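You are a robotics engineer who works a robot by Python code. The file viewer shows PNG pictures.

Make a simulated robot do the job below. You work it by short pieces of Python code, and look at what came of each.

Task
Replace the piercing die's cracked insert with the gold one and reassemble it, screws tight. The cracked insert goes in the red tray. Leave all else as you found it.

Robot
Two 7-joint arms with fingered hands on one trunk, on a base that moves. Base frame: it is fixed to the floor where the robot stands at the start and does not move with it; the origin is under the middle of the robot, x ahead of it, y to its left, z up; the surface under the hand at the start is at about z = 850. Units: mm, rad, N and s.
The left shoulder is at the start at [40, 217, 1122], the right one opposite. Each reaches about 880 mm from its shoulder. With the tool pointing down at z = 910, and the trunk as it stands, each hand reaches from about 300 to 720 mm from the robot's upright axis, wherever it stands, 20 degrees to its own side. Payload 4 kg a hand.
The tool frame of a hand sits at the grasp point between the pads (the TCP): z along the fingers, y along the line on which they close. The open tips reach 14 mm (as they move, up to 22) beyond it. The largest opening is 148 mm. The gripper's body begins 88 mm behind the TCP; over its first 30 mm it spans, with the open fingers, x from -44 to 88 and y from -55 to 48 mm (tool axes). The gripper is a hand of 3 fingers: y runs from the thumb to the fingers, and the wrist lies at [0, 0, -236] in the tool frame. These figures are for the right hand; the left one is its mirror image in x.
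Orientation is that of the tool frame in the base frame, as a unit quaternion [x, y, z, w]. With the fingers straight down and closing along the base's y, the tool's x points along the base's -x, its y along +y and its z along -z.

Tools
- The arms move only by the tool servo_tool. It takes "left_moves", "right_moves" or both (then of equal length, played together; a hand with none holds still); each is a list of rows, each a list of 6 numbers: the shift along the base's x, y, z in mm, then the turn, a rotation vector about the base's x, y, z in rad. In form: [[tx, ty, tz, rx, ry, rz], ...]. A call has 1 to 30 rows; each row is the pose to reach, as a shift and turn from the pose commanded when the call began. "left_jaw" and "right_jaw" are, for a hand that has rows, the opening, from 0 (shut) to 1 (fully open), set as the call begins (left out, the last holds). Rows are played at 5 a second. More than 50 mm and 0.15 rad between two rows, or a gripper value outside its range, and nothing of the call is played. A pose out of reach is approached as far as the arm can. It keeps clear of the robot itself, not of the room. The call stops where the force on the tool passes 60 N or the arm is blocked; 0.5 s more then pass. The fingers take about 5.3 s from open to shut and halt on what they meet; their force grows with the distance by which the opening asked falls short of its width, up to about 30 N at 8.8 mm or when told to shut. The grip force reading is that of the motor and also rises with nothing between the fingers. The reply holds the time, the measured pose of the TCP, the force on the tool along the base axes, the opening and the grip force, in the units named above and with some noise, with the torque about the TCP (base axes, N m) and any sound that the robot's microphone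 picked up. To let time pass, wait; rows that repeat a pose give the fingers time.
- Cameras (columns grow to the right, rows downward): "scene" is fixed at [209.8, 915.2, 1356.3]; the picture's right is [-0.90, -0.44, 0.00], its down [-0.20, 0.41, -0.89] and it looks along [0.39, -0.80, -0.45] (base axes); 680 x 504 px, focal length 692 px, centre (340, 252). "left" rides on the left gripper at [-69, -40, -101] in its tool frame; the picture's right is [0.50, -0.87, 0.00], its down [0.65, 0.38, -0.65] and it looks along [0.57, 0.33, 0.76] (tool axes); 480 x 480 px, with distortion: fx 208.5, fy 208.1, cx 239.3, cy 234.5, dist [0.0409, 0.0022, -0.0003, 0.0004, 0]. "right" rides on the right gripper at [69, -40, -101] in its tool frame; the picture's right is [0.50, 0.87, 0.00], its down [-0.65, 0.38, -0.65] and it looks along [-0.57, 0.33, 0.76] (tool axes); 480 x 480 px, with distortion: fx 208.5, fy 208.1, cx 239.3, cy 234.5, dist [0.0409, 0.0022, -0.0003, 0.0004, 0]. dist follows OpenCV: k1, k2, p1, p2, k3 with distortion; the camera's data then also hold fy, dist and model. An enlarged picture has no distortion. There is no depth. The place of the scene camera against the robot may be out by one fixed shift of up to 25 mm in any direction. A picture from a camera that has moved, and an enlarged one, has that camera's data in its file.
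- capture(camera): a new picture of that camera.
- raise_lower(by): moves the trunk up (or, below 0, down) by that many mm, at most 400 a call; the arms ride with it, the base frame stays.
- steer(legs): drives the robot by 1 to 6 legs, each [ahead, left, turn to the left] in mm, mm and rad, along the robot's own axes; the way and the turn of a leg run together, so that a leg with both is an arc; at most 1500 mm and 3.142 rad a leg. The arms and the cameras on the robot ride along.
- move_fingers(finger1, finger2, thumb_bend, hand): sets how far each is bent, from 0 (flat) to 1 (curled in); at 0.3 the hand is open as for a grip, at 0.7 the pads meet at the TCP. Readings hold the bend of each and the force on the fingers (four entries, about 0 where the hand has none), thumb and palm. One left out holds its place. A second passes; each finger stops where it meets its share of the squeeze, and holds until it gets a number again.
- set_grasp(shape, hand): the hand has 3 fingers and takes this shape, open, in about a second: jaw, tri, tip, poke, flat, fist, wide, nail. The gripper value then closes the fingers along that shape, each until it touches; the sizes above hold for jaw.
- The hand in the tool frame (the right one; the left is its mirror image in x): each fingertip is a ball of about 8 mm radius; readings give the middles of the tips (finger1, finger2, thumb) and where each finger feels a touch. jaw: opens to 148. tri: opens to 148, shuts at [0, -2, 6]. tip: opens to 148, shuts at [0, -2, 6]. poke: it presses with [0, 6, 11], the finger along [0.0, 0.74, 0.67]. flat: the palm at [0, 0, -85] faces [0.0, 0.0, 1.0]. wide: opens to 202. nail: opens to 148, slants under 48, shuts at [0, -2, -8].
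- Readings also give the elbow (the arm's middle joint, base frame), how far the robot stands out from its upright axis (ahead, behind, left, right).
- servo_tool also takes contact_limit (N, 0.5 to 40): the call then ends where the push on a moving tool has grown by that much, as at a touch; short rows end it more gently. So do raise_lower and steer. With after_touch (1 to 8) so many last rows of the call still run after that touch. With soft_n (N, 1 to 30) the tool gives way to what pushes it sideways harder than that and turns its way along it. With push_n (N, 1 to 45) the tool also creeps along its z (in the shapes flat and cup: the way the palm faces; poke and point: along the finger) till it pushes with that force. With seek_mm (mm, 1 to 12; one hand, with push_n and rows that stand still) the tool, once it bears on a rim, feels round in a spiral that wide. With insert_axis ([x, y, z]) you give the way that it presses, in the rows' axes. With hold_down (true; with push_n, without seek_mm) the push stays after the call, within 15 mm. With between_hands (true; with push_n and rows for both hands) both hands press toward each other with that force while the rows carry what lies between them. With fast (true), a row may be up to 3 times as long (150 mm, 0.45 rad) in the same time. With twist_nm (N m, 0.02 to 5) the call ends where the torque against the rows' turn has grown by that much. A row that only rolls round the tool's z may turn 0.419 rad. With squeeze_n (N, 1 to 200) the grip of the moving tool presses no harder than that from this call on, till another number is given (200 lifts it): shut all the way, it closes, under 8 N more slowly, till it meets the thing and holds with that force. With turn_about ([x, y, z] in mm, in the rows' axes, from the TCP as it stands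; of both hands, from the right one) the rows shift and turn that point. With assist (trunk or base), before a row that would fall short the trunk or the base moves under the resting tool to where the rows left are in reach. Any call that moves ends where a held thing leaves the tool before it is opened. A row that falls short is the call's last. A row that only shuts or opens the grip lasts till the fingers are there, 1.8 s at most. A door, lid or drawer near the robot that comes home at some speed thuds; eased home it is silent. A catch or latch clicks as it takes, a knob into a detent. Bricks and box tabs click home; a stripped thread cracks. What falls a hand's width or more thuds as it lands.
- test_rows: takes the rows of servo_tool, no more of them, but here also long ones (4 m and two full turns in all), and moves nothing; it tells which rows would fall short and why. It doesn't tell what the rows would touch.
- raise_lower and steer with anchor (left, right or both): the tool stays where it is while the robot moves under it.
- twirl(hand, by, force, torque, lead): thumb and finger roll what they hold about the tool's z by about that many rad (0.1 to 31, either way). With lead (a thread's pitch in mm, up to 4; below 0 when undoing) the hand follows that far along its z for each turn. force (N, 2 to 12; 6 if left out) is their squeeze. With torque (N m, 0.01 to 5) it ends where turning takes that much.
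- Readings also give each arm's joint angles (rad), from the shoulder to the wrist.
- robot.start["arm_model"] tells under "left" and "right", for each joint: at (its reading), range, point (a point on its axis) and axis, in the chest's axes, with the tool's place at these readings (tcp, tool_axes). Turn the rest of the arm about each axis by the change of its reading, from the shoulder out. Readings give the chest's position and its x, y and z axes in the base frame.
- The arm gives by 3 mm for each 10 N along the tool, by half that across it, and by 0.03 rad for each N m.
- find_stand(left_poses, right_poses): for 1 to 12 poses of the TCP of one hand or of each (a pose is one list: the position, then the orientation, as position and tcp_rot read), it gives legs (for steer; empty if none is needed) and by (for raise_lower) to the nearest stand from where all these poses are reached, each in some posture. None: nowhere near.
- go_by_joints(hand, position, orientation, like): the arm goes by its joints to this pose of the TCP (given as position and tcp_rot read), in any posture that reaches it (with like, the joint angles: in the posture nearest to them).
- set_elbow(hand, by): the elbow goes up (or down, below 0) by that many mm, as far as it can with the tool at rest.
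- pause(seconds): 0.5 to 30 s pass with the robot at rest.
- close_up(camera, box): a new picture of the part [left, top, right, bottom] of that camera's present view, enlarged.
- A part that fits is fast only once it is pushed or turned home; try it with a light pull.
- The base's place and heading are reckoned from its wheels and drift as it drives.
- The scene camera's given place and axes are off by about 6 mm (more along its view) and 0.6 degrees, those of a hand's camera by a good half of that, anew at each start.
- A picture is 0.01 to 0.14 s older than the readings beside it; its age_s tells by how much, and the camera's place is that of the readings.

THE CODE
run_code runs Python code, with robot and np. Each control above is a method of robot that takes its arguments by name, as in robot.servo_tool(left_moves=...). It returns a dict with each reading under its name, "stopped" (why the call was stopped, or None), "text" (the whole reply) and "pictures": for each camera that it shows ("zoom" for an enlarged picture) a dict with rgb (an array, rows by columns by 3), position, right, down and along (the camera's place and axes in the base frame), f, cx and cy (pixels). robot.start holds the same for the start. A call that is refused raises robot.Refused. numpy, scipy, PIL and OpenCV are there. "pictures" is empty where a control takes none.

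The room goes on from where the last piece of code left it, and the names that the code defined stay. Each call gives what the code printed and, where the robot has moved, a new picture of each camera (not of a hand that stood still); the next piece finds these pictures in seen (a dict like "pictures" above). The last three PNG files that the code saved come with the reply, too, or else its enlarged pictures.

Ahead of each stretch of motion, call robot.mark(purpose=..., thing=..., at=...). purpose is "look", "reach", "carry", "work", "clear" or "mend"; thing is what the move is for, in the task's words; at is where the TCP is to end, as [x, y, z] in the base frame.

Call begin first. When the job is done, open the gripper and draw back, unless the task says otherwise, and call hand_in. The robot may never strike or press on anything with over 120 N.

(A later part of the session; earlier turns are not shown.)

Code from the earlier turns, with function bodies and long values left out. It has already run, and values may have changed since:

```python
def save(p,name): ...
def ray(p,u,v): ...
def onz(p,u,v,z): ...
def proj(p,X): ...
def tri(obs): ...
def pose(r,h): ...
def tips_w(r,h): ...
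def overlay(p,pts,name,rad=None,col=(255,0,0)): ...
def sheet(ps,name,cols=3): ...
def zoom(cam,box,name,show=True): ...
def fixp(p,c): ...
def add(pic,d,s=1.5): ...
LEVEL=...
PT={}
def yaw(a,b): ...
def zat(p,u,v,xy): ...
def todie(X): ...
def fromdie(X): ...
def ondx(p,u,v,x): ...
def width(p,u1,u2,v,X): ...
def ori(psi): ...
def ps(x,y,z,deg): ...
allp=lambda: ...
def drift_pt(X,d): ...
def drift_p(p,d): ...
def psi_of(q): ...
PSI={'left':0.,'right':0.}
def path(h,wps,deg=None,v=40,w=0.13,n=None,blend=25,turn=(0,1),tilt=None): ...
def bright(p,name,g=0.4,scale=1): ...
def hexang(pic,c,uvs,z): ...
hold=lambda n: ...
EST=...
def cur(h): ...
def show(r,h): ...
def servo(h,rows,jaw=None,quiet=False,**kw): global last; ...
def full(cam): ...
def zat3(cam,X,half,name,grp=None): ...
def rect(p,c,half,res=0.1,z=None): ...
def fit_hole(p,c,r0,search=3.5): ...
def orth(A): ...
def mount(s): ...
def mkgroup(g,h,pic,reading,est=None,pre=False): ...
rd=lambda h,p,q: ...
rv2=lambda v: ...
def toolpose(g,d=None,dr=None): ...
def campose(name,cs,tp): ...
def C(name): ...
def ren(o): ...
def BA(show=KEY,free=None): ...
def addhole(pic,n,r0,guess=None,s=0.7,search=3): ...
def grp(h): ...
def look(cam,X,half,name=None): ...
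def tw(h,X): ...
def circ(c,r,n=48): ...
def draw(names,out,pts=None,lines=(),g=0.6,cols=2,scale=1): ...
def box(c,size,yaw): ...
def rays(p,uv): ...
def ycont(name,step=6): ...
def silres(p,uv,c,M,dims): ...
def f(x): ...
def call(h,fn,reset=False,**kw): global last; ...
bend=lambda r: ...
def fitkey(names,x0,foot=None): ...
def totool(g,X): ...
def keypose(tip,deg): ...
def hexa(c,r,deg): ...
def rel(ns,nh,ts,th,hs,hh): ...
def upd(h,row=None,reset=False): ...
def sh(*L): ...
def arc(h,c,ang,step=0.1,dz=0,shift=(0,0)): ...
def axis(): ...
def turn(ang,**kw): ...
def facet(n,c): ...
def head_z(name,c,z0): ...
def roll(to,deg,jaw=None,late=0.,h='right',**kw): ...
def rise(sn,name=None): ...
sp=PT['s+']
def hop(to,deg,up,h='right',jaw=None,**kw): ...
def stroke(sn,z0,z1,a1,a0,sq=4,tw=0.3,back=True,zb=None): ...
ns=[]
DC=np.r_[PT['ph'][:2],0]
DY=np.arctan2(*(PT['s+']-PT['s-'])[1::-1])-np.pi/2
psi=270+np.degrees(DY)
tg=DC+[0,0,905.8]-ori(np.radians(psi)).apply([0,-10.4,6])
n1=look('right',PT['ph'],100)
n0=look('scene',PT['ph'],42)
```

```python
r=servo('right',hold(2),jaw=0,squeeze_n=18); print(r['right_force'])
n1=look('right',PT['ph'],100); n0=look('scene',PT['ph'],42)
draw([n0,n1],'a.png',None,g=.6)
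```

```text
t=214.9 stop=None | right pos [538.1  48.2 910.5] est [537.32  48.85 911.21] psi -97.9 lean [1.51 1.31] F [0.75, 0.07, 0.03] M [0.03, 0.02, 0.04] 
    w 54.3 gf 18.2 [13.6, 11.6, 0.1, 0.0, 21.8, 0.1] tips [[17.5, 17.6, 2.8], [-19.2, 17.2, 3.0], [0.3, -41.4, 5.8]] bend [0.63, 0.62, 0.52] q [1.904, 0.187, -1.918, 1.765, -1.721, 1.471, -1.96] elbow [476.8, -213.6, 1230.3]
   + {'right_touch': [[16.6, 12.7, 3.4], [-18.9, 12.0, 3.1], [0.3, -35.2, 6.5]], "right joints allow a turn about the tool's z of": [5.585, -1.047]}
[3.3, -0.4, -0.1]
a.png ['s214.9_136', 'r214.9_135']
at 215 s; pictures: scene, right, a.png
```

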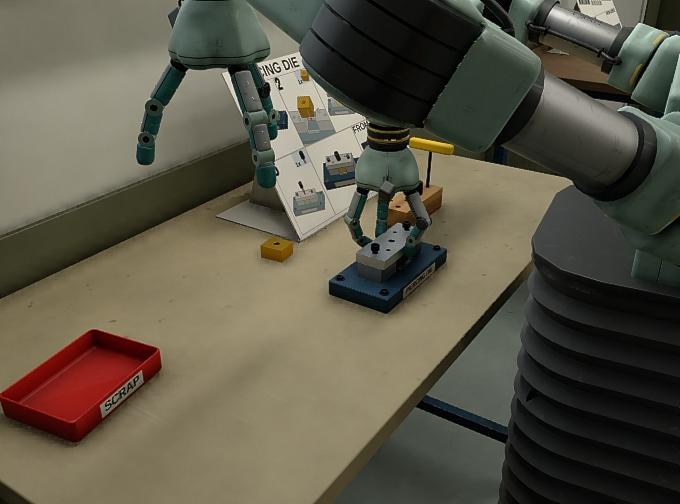

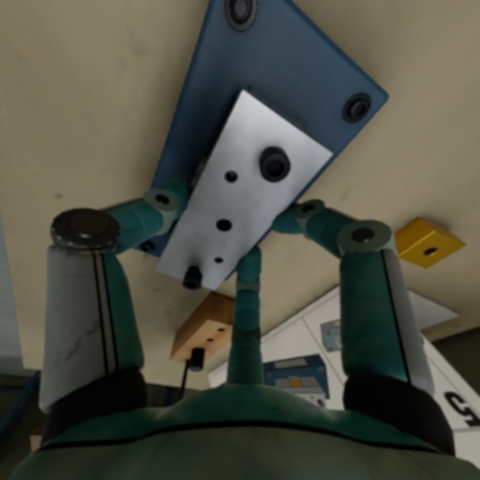

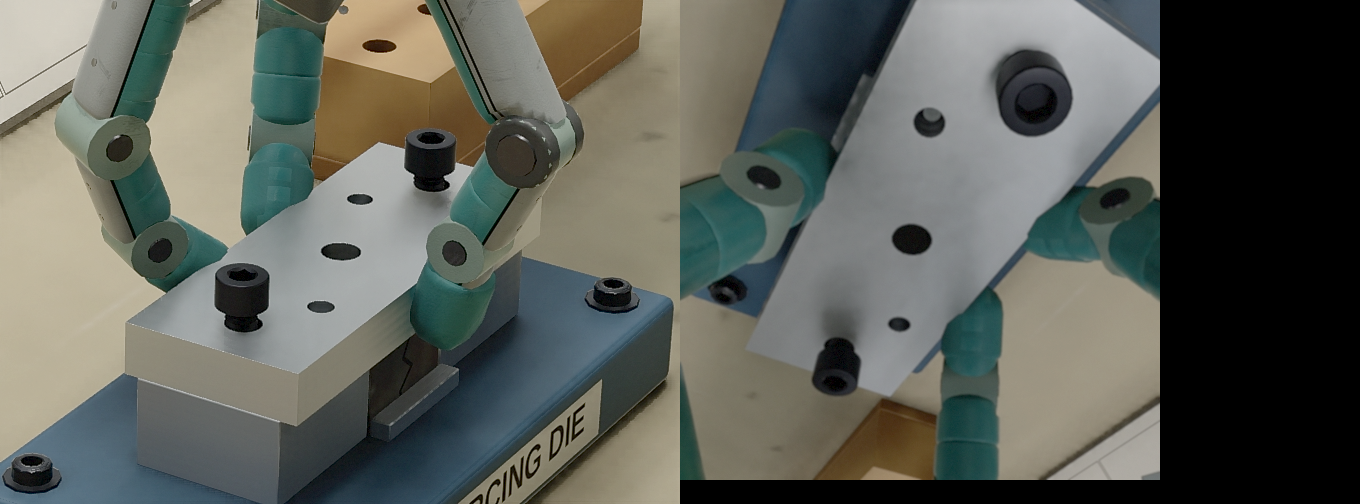

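```python
PLATE_GRIP=dict(EST=[EST['right'][0].copy(),EST['right'][1]],g=grp('right'),pic=n1)
robot.mark(purpose='carry',thing='stripper plate of the piercing die',at=[470,-150,960])
r=servo('right',sh([.8,0,1.5],[.9,0,4],[.9,0,7],[.9,0,10]),contact_limit=14); print(r['right_force'])
n1=look('right',PT['ph']+[0,0,8],100); n0=look('scene',PT['ph'],42)
draw([n0,n1],'a.png',None,g=.6)
```

```text
t=216.2 stop=None | right pos [539.8  49.3 918.1] est [539.48  49.21 918.72] psi -97.9 lean [ 5.64 -0.39] F [4.4, 0.1, -7.6] M [-0.01, -0.15, 0.05] 
    w 54.3 gf 18.4 [14.2, 12.9, 0.1, 0.0, 22.8, 0.0] tips [[16.7, 14.5, 3.8], [-19.6, 15.0, 4.1], [0.2, -42.6, 5.4]] bend [0.63, 0.62, 0.52] q [1.92, 0.187, -1.913, 1.761, -1.712, 1.482, -1.97] elbow [474.9, -214.2, 1236.6]
   + {'right_touch': [[17.3, 10.4, 4.4], [-19.5, 9.9, 4.1], [-0.3, -38.3, 5.6]], "right joints allow a turn about the tool's z of": [5.585, -0.873]}
[4.4, 0.1, -7.6]
a.png ['s216.2_138', 'r216.2_137']
at 216 s; pictures: scene, right, a.png
```

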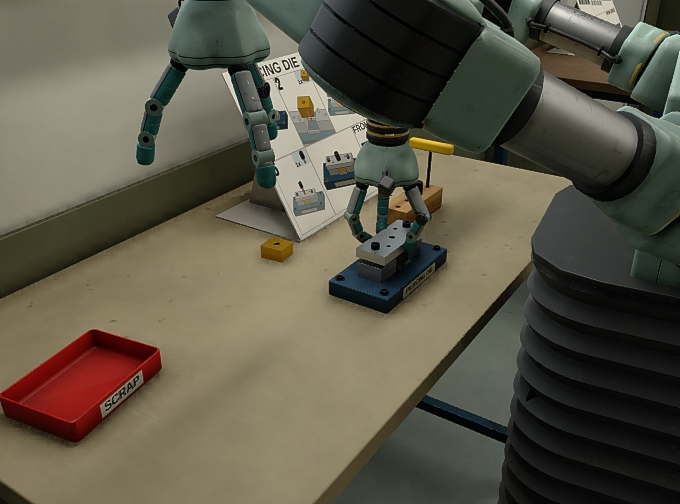

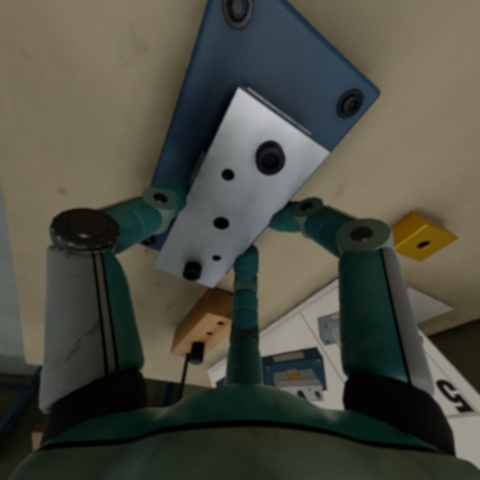

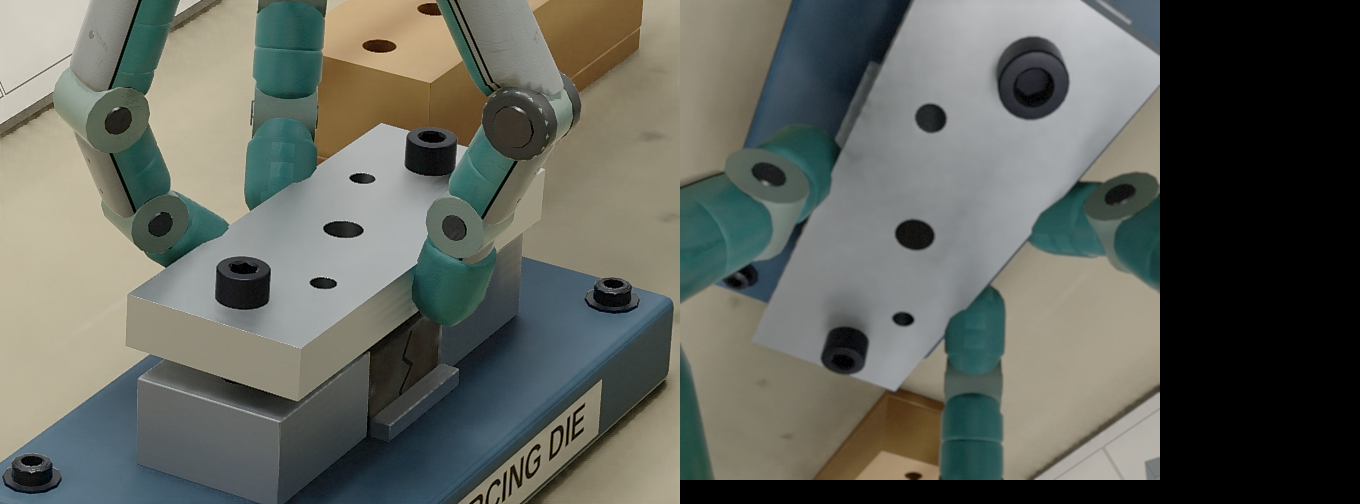

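```python
r=servo('right',sh([1.5,-.3,.5],[2.5,-.5,1.5],[2.5,-.5,3.5]),contact_limit=8); print(r['right_force'])
n1=look('right',PT['ph']+[0,0,8],100); n0=look('scene',PT['ph'],42)
draw([n0,n1],'a.png',None,g=.6)
```

```text
t=217.4 stop=None | right pos [541.2  49.9 924.1] est [541.36  49.66 923.72] psi -97.9 lean [4.33 1.12] F [0.0, 0.8, -5.6] M [-0.01, -0.09, -0.03] 
    w 54.9 gf 18.2 [13.4, 11.3, 0.1, 0.0, 24.7, 0.0] tips [[17.1, 13.3, 3.5], [-20.0, 12.4, 4.4], [-0.7, -44.0, 6.2]] bend [0.64, 0.62, 0.51] q [1.927, 0.187, -1.908, 1.751, -1.702, 1.492, -1.984] elbow [470.6, -210.9, 1240.6]
   + {'right_touch': [[17.2, 8.9, 2.6], [-20.1, 7.8, 4.2], [-0.5, -40.1, 6.1]], "right joints allow a turn about the tool's z of": [5.585, -0.873]}
[0.0, 0.8, -5.6]
a.png ['s217.4_140', 'r217.4_139']
at 217 s; pictures: scene, right, a.png
```

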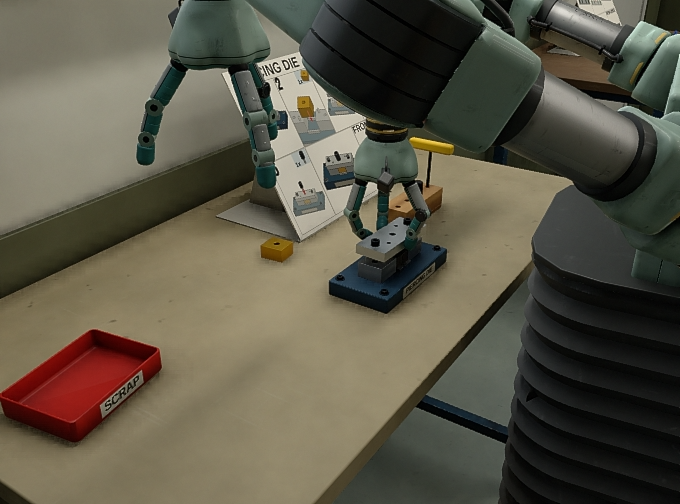

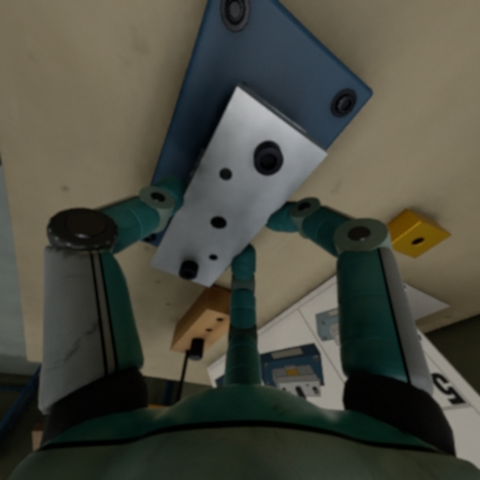

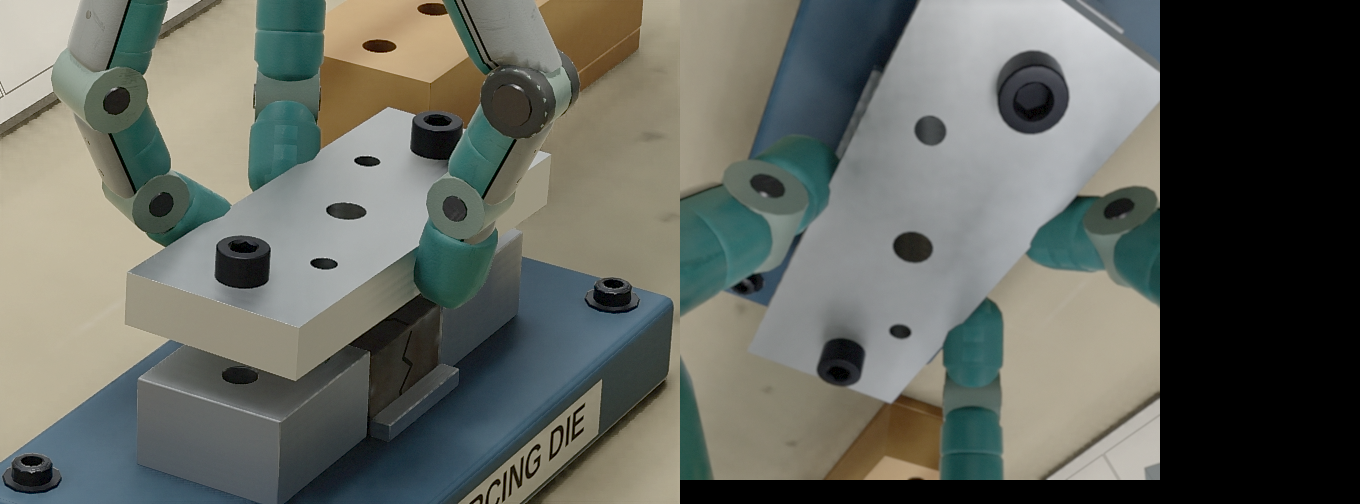

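```python
p0=EST['right'][0].copy()
rows=path('right',[p0+[0,0,26],[468,-165,945],[465,-172,882]],np.degrees(PSI['right']),v=26,blend=[12,35])
print(robot.test_rows(right_moves=rows)['text'])
robot.mark(purpose='carry',thing='stripper plate of the piercing die',at=[465,-172,882])
r=servo('right',rows)
n1=look('right',tw('right',[0,-15,-1]),100); n0=look('scene',PT['ph']-[0,0,20],38); n2=look('scene',[455,-170,885],42)
draw([n2,n1],'a.png',None,g=.6); draw([n0],'b.png',None,g=.6,scale=2)
```

```text
every row is in reach
right fingertips at the last pose, as now bent (base frame): [[480.0, -158.0, 881.0], [474.0, -194.0, 880.0], [420.0, -167.0, 878.0]]
t=221.3 stop=None | right pos [ 464.4 -174.4  881.9] est [ 464.46 -174.18  881.91] psi -97.7 lean [ 1.32 -1.51] F [-0.4, -0.2, -6.8] M [-0.01, -0.11, -0.02] 
    w 55.2 gf 17.7 [13.0, 11.3, 0.0, 0.0, 24.4, 0.0] tips [[17.1, 13.3, 3.5], [-20.0, 12.4, 4.4], [-0.7, -44.0, 6.2]] bend [0.64, 0.62, 0.51] q [1.976, 0.827, -2.096, 2.286, -1.929, 1.461, -2.053] elbow [376.6, -426.7, 1209.7]
   + {'right_touch': [[17.1, 8.8, 2.6], [-20.1, 7.7, 4.5], [-0.1, -40.2, 5.2]], "right joints allow a turn about the tool's z of": [5.76, -1.047]}
a.png ['s221.3_143', 'r221.3_141']
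b.png ['s221.3_142']
at 221 s; pictures: scene, right, a.png, b.png
```

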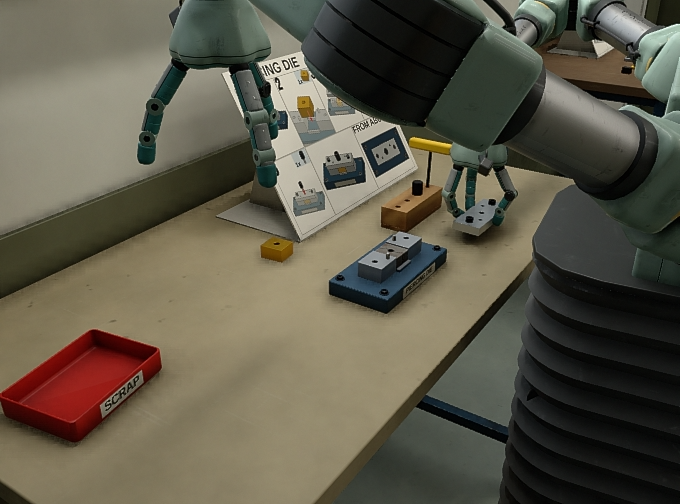

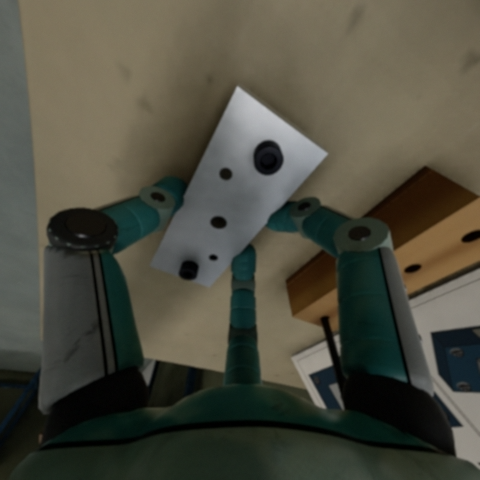

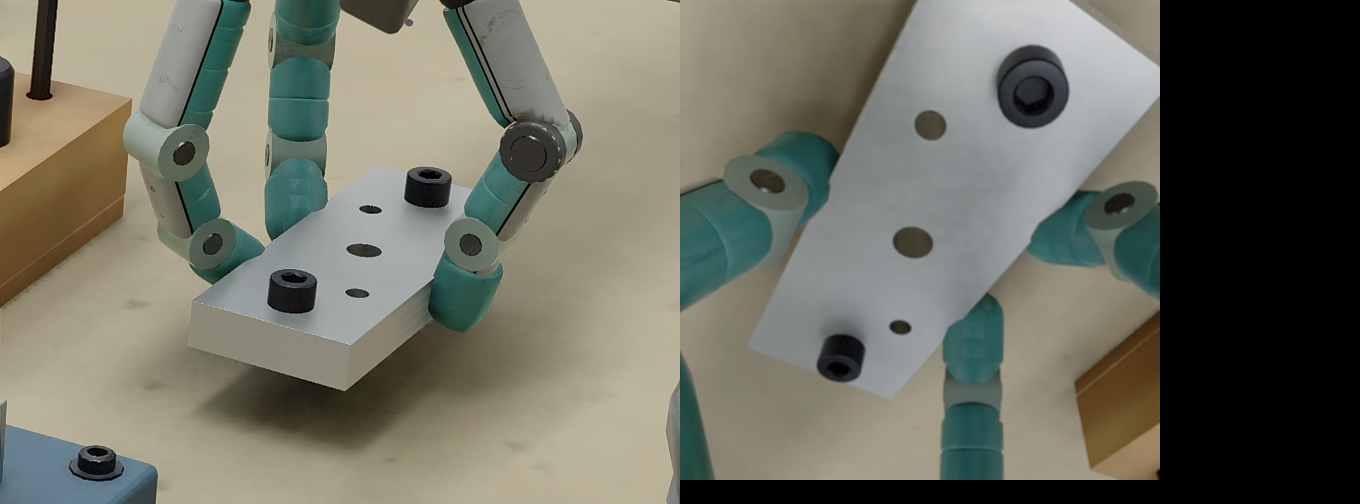

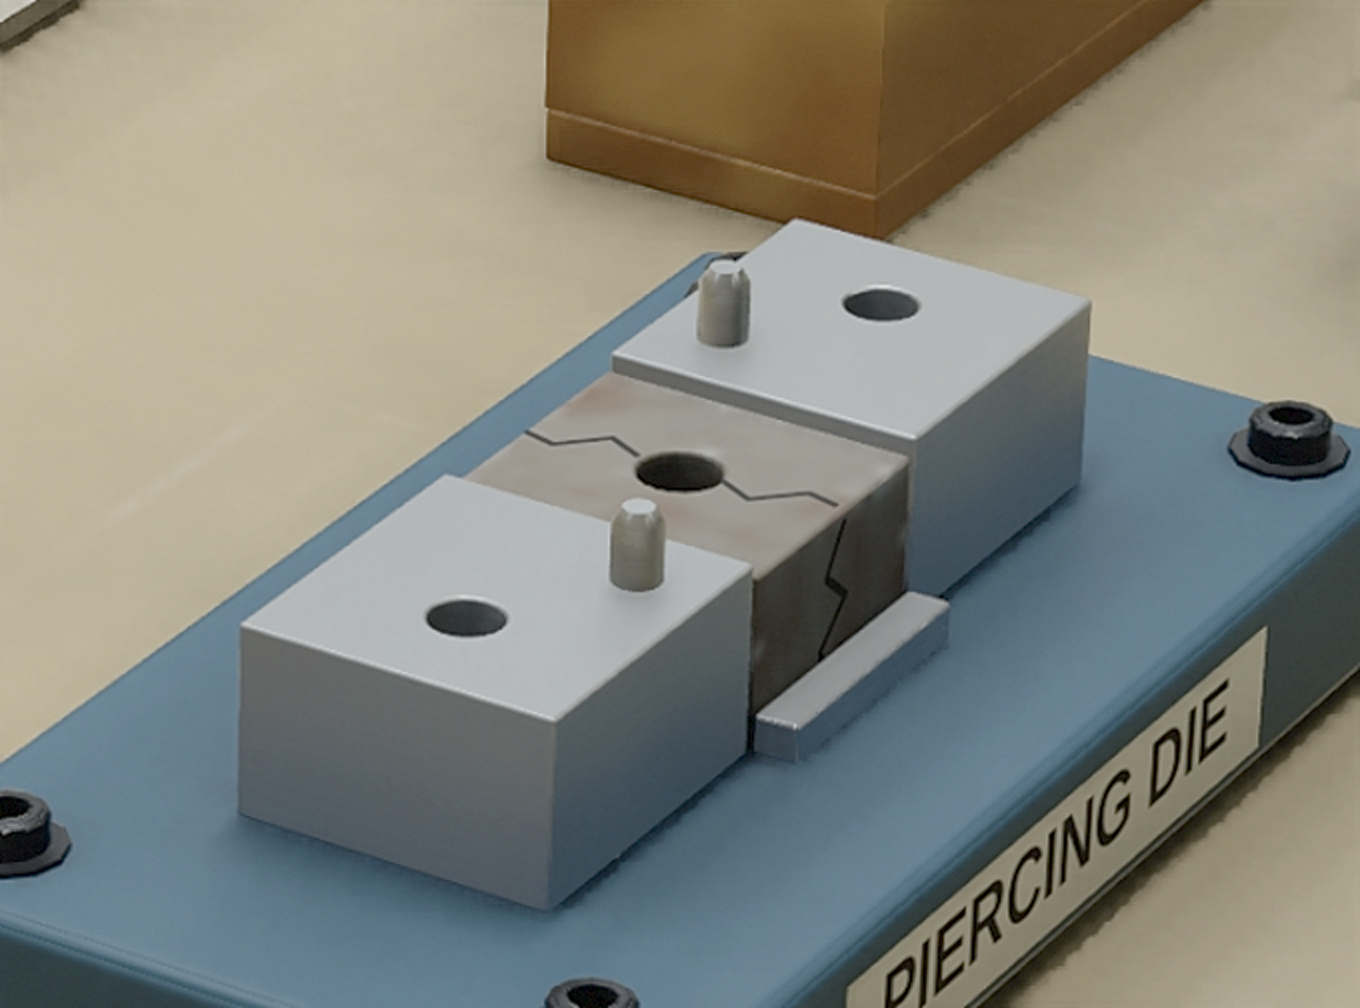

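```python
SOPEN=n0; PLATE_REF=n1
BL={'B+o+':(241,624),'B+o-':(555,720),'B+i-':(752,565),'B+i+':(447,474),'B-i+':(612,356),'B-i-':(915,437),'B-o-':(1090,300),'B-o+':(795,219),'t+':(467,618),'t-':(881,304)}
for k,(u,v) in BL.items(): print(k,todie(onz(C(n0),u/2,v/2,898.8)))
print('dowel tops',zat(C(n0),320,253,PT['d+']),zat(C(n0),363,134,PT['d-']),'insert',zat(C(n0),340,236,PT['ph']))
psiL=90+np.degrees(DY); IG=np.array([0,-20.3,6.]); tg=DC+[0,0,890]-ori(np.radians(psiL)).apply(IG)
robot.mark(purpose='reach',thing='cracked insert',at=list(tg))
rows=path('left',[tg+[8,35,90],tg+[0,2,34]],psiL,n=15,blend=60,turn=(0,.9))
t=robot.test_rows(left_moves=rows)['text']; print(t)
if 'every row' in t:
    r=servo('left',rows,jaw=92,squeeze_n=9)
    r=call('left','move_fingers',hand='left',finger1=bend(21),finger2=bend(21),thumb_bend=bend(54))
    n1=look('left',DC+[0,0,897],75); n0=look('scene',PT['ph']-[0,0,5],38)
    DIE=[box(fromdie([0,0,885.4]),[38.5,35.2,22],DY),box(fromdie([0,39.7,886.6]),[39.5,43.4,24.4],DY),box(fromdie([0,-39.7,886.6]),[39.5,43.4,24.4],DY)]
    draw([n1],'a.png',None,DIE,g=.7,scale=2); draw([n0],'b.png',tw('left',r['left_fingertips']),DIE,g=.6)
```

```text
B+o+ [ 19.63  62.02 898.8 ]
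B+o- [-19.99  62.04 898.8 ]
B+i- [-19.92  19.05 898.8 ]
B+i+ [ 19.53  18.65 898.8 ]
B-i+ [ 19.16 -17.66 898.8 ]
B-i- [-19.9  -18.64 898.8 ]
B-o- [-19.92 -61.4  898.8 ]
B-o+ [ 19.56 -61.7  898.8 ]
t+ [ -0.16  47.2  898.8 ]
t- [ -0.09 -46.95 898.8 ]
dowel tops [519.86  80.85 907.85] [533.7   20.29 907.67] insert [526.86  50.6  896.65]
every row is in reach
left fingertips at the last pose, as now bent (base frame): [[474.0, 130.0, 926.0], [455.0, -10.0, 926.0], [587.0, 43.0, 926.0]]
t=225.4 stop=None | left pos [506.3  55.1 932.3] est [506.32  55.11 932.2 ] psi 82.1 lean [ 1.31 -1.51] F [-0.5, -0.4, -0.6] M [0.03, -0.02, 0.04] 
    w 92.8 gf 0.0 [0.1, 0.0, 0.0, 0.0, 0.0, 0.0] tips [[-46.5, 27.4, 5.9], [46.6, 26.8, 6.1], [-0.5, -54.0, 5.8]] bend [0.45, 0.45, 0.45] q [1.555, 0.279, -1.389, 1.916, -2.288, 2.166, 0.75] elbow [491.1, 331.6, 1121.0]
   + {'right_touch': [[17.3, 8.8, 2.7], [-19.6, 8.1, 4.1], [-0.8, -39.9, 6.6]], "left joints allow a turn about the tool's z of": [3.84, -2.618]}
t=226.8 stop=None | left pos [506.2  55.  932.6] est [506.26  55.06 932.4 ] psi 82.1 lean [ 1.31 -1.51] F [-0.02, -0.21, 0.08] M [-0.02, 0.0, 0.01] 
    w 62.7 gf 0.1 [0.0, 0.1, 0.0, 0.0, 0.0, 0.0] tips [[-29.7, 17.4, 7.1], [30.3, 17.9, 6.6], [-0.5, -54.0, 5.8]] bend [0.55, 0.55, 0.45] q [1.555, 0.279, -1.389, 1.916, -2.286, 2.166, 0.75] elbow [490.4, 329.2, 1121.5]
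   + {'right_touch': [[16.9, 9.2, 3.7], [-19.6, 8.0, 4.2], [-0.6, -40.3, 5.4]]}
a.png ['l226.8_144']
b.png ['s226.8_145']
at 227 s; pictures: scene, left, a.png, b.png
```

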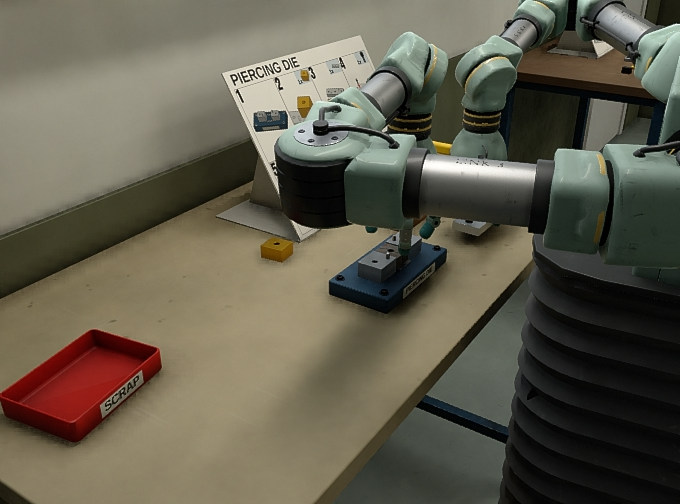

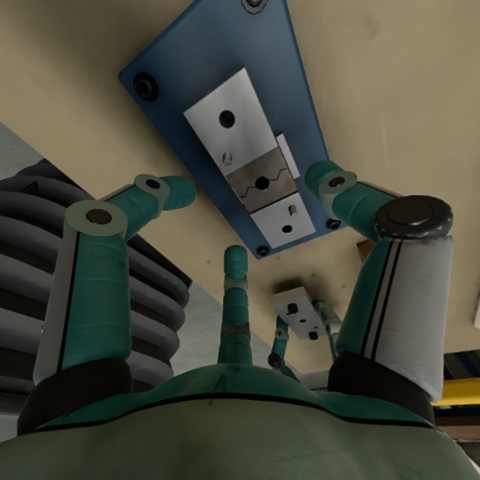

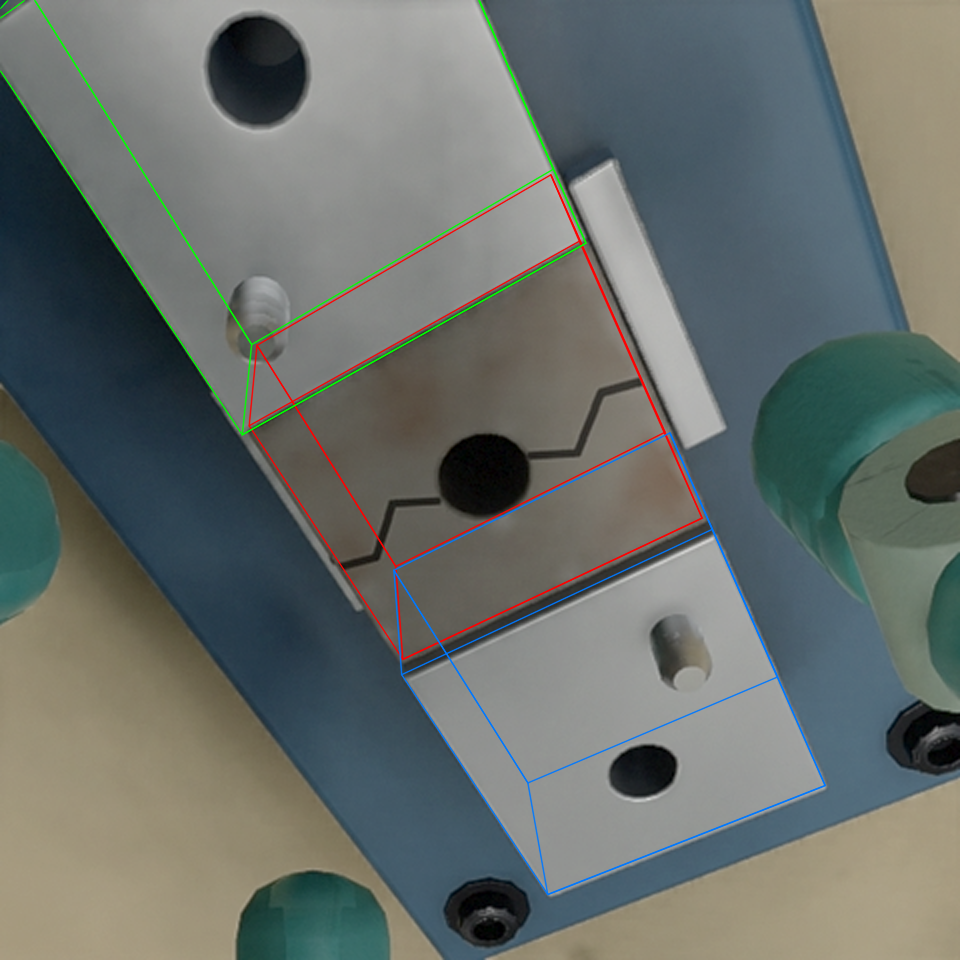

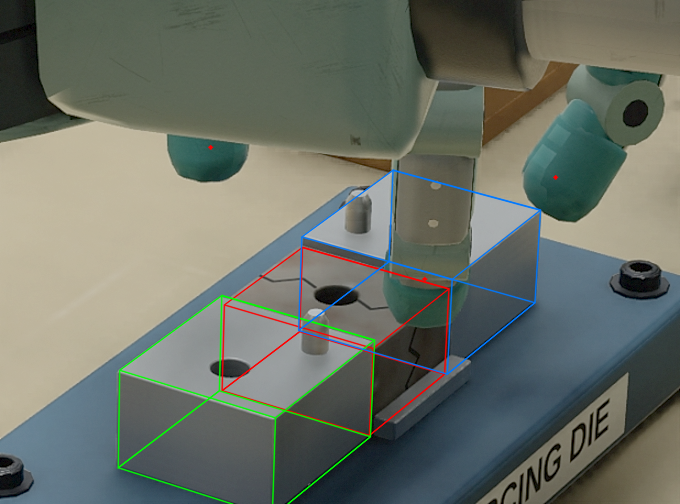

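```python
add(SOPEN,{k:(u/2,v/2) for k,(u,v) in BL.items() if k in ['t+','t-','B-o+','B-o-','B-i-','B+i-']},1); add(SOPEN,{'ci':(340,236)},1)
add(n1,{'t+':(129,35),'t-':(321.5,386),'ci':(242,237.5),'B-o+':(412.5,394),'B-o-':(274.5,448),'B-i-':(202,340),'B+i-':(122,216)},1)
LEVEL.append(['t+','t-','B-o+','B-o-','B-i-','B+i-'])
BA(['left','t+','t-','ci','ph','g',grp('left')])
r=servo('left',path('left',[tg+[0,.3,0]],psiL,n=6),contact_limit=3)
n1=look('left',DC+[-10,0,895],85); n0=look('scene',PT['ph']-[0,0,15],30)
draw([n0,n1],'a.png',tw('left',r['left_fingertips']),[],g=.6)
```

```text
left [-0.05  0.32  0.12  2.07  1.23  1.04] sd [0.95 0.79 0.8 ]
l226.8 [ 0.   -0.01  0.02  0.04  0.03 -0.02] sd [0.45 0.48 0.46]
ci [527.04  50.2  896.4 ] sd [0.44 1.   0.81]
g [719.17  61.59 872.15] sd [0.62 0.55 0.86]
ph [526.86  50.59 912.82] sd [0.25 0.26 0.54]
t+ [533.47  96.75 898.45] sd [0.44 0.89 0.75]
t- [520.51   3.51 898.46] sd [0.45 1.08 0.75]
cost 65 []
t=228.8 stop=None | left pos [505.9  53.2 896.5] est [506.39  53.48 896.21] psi 82.1 lean [0. 0.] F [-1.0, 0.4, 0.2] M [0.02, -0.02, 0.03] 
    w 51.8 gf 0.0 [0.0, 0.0, 0.0, 0.0, 0.0, 0.0] tips [[-18.1, 10.4, 5.9], [18.2, 10.8, 5.2], [-0.5, -54.0, 5.8]] bend [0.63, 0.63, 0.45] q [1.478, 0.276, -1.415, 1.918, -2.354, 2.138, 0.761] elbow [488.0, 328.4, 1094.8]
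   + {'right_touch': [[17.0, 8.4, 2.7], [-20.2, 7.8, 3.4], [0.0, -39.7, 5.8]], "left joints allow a turn about the tool's z of": [4.014, -2.618]}
a.png ['s228.8_147', 'l228.8_146']
at 229 s; pictures: scene, left, a.png
```

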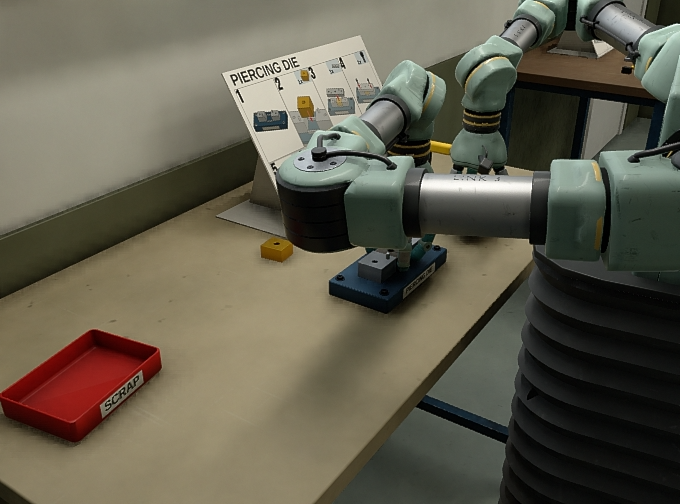

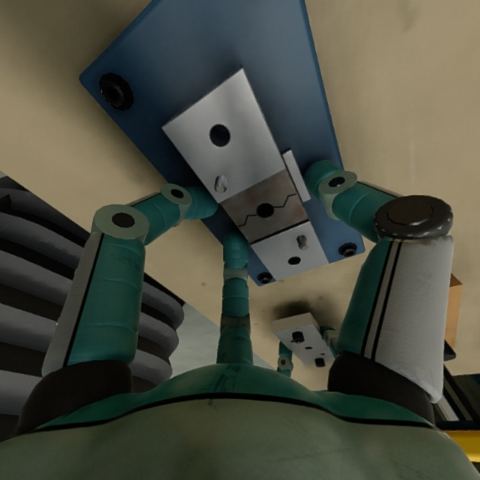

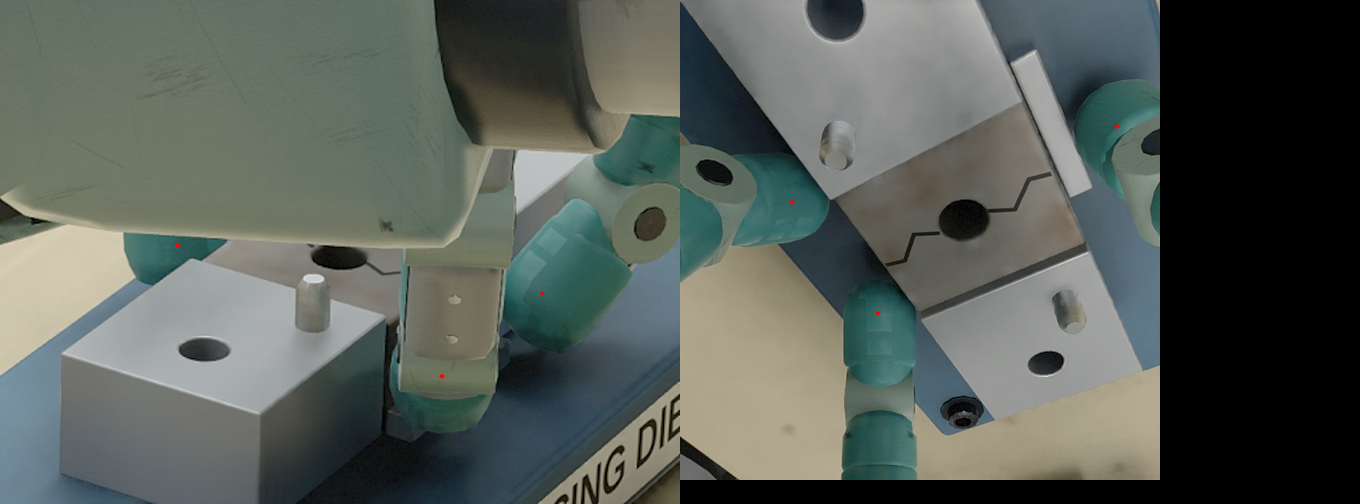

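```python
r=call('left','move_fingers',hand='left',finger1=bend(10.5),finger2=bend(10.5),thumb_bend=bend(42)); print(r['left_force'])
n1=look('left',DC+[-10,0,895],85); n0=look('scene',PT['ph']-[0,0,15],30)
draw([n0,n1],'a.png',tw('left',r['left_fingertips']),[],g=.6)
```

```text
t=230.1 stop=None | left pos [508.4  52.2 895.9] est [508.    52.46 895.96] psi 82.1 lean [1.51 1.31] F [1.75, -0.02, 1.05] M [0.05, -0.02, 0.01] 
    w 41.2 gf 5.5 [1.8, 2.1, 0.0, 0.0, 7.6, 0.0] tips [[-17.9, 10.4, 7.5], [16.9, 10.1, 7.4], [0.3, -42.7, 5.8]] bend [0.62, 0.63, 0.51] q [1.48, 0.276, -1.415, 1.916, -2.356, 2.136, 0.759] elbow [489.3, 328.5, 1092.4]
   + {'left_touch': [[-17.8, 7.9, 16.8], [17.3, 8.2, 16.8], [0.8, -37.2, 6.1]], 'right_touch': [[16.7, 9.2, 4.2], [-20.0, 8.0, 4.2], [0.4, -39.8, 5.9]]}
[4.0, -0.8, 0.4]
a.png ['s230.1_149', 'l230.1_148']
at 230 s; pictures: scene, left, a.png
```

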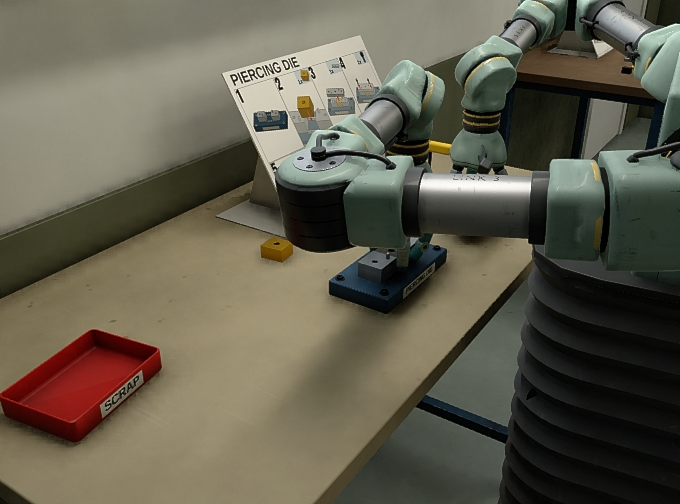

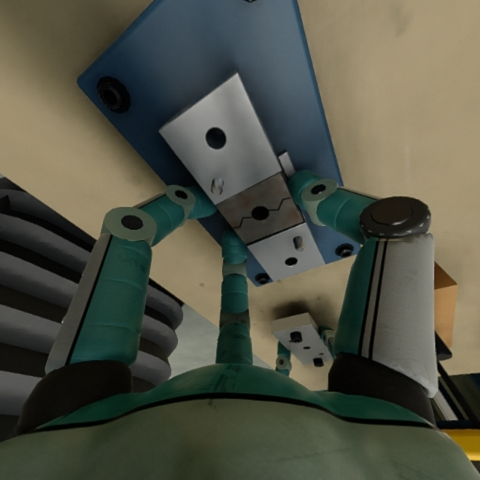

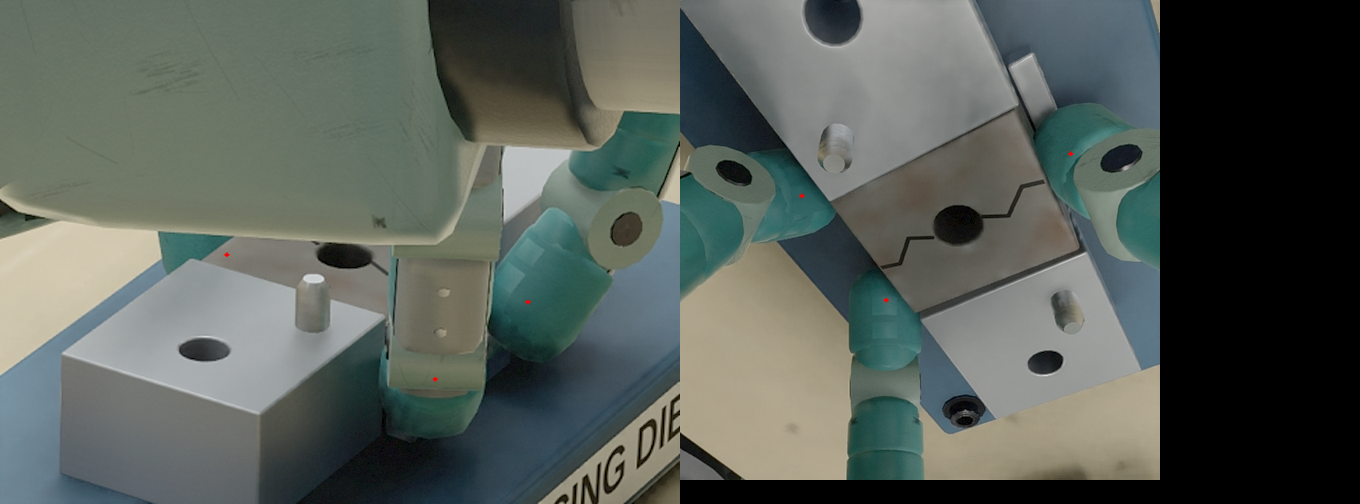

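```python
robot.mark(purpose='mend',thing='cracked insert',at=list(tg+[0,0,2.6]))
r=call('left','move_fingers',hand='left',finger1=bend(22),finger2=bend(22),thumb_bend=bend(51))
r=servo('left',sh([0,0,1.5],[0,0,2.8]))
r=call('left','move_fingers',hand='left',finger1=bend(10.5),finger2=bend(10.5),thumb_bend=bend(42)); print(r['left_force'])
n1=look('left',DC+[-10,0,895],85); n0=look('scene',PT['ph']-[0,0,15],30)
draw([n0,n1],'a.png',tw('left',r['left_fingertips']),[],g=.6)
```

```text
t=231.2 stop=None | left pos [506.3  52.8 895. ] est [507.24  52.61 895.53] psi 82.1 lean [-1.31  1.51] F [1.38, -0.04, 0.13] M [0.0, 0.0, 0.0] 
    w 53.0 gf 0.1 [0.0, 0.0, 0.0, 0.0, 0.0, 0.0] tips [[-20.5, 11.7, 5.9], [19.9, 11.6, 6.2], [-0.7, -52.9, 5.5]] bend [0.62, 0.62, 0.46] q [1.477, 0.276, -1.417, 1.918, -2.354, 2.136, 0.761] elbow [490.3, 329.9, 1093.8]
   + {'right_touch': [[16.5, 9.1, 3.0], [-19.8, 7.5, 3.9], [0.3, -39.9, 5.4]]}
t=232.1 stop=None | left pos [507.4  55.5 898.5] est [507.37  54.92 898.47] psi 82.1 lean [1.51 1.31] F [-0.2, 0.6, 0.0] M [-0.01, 0.02, 0.02] 
    w 52.5 gf 0.2 [0.1, 0.0, 0.1, 0.0, 0.1, 0.0] tips [[-20.5, 11.7, 5.9], [19.9, 11.6, 6.2], [0.0, -51.8, 6.0]] bend [0.62, 0.62, 0.46] q [1.484, 0.278, -1.414, 1.92, -2.349, 2.14, 0.759] elbow [487.6, 332.9, 1096.2]
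   + {'right_touch': [[17.7, 8.7, 3.7], [-19.8, 7.9, 3.9], [0.5, -40.8, 6.6]], "left joints allow a turn about the tool's z of": [4.014, -2.618]}
t=233.4 stop=None | left pos [508.2  52.8 897.5] est [508.03  53.22 897.69] psi 82.3 lean [4.33 1.13] F [3.04, -0.13, -0.01] M [0.01, -0.03, 0.02] 
    w 38.7 gf 7.1 [1.5, 3.2, 0.1, 0.1, 8.8, 0.0] tips [[-12.9, 8.3, 7.1], [10.5, 7.5, 6.3], [0.0, -43.8, 5.7]] bend [0.66, 0.67, 0.5] q [1.484, 0.278, -1.414, 1.922, -2.353, 2.14, 0.761] elbow [487.6, 332.9, 1096.2]
   + {'left_touch': [[-11.8, 0.9, 7.0], [11.6, 1.4, 6.1], [-0.7, -39.4, 6.0]], 'right_touch': [[17.0, 8.2, 2.9], [-20.2, 8.3, 4.1], [-0.1, -39.8, 5.8]]}
[4.1, 0.5, 0.7]
a.png ['s233.4_151', 'l233.4_150']
at 233 s; pictures: scene, a.png
```

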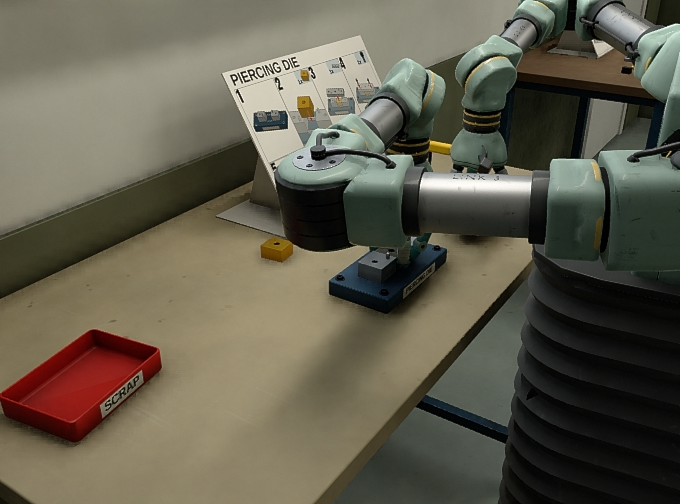

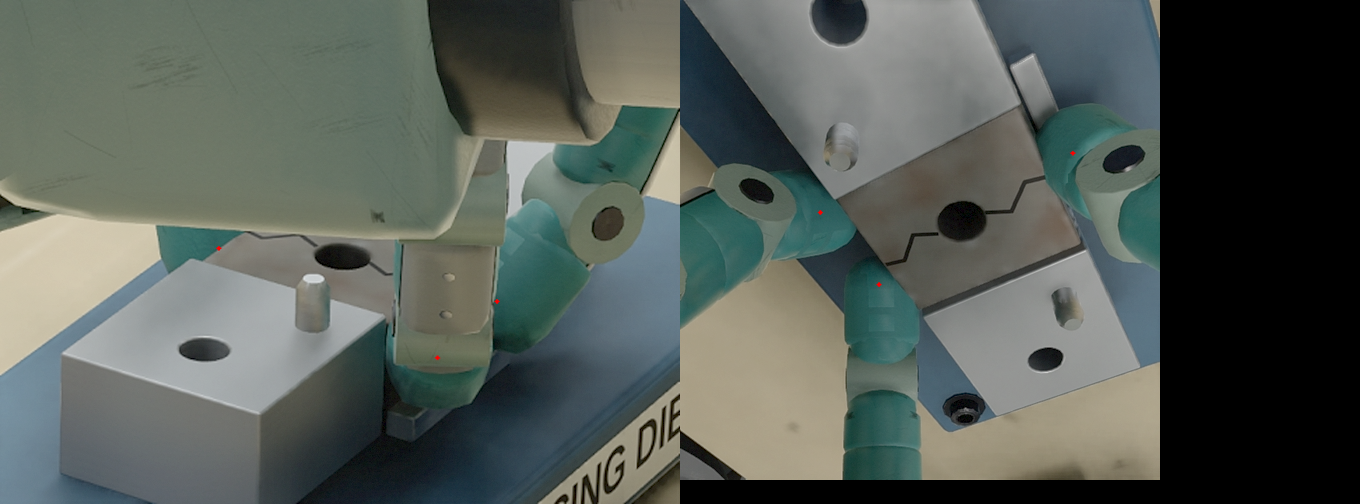

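```python
robot.mark(purpose='carry',thing='cracked insert',at=[722,445,877])
r=servo('left',sh([1.2,0,1],[1.4,-.3,4],[1.4,-.6,9],[1.4,-.6,15]),squeeze_n=12,contact_limit=10); print(r['left_force'])
n1=look('left',DC+[-10,0,910],85); n0=look('scene',PT['ph']-[0,0,10],30)
draw([n0,n1],'a.png',tw('left',r['left_fingertips']),[],g=.6)
Tt=C('s_tray0'); TR=np.array([onz(Tt,u,v,880) for u,v in [(270,404),(600,122),(342,50),(-5,300)]]); print(TR,TR.mean(0))
```

```text
t=234.9 stop=None | left pos [508.8  52.9 913.1] est [509.14  52.75 912.88] psi 82.1 lean [-2.63  3.02] F [0.4, 0.8, -2.9] M [0.05, 0.06, 0.0] 
    w 38.2 gf 7.0 [2.2, 4.9, 0.1, 0.0, 7.0, 0.1] tips [[-10.7, 7.6, 7.5], [9.4, 7.2, 6.8], [0.0, -43.8, 5.7]] bend [0.67, 0.68, 0.51] q [1.513, 0.272, -1.403, 1.906, -2.325, 2.155, 0.745] elbow [489.8, 328.9, 1105.8]
   + {'left_touch': [[-10.7, 2.6, 7.6], [10.1, 1.3, 6.4], [0.2, -37.7, 7.2]], 'right_touch': [[17.2, 8.6, 3.0], [-20.4, 8.5, 4.1], [0.6, -40.0, 5.6]], "left joints allow a turn about the tool's z of": [4.014, -2.618]}
[0.4, 0.8, -2.9]
a.png ['s234.9_153', 'l234.9_152']
[[689.62 532.69 880.  ]
 [693.72 383.77 880.  ]
 [799.87 387.79 880.  ]
 [796.15 533.57 880.  ]] [744.84 459.46 880.  ]
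at 235 s; pictures: scene, left, a.png
```

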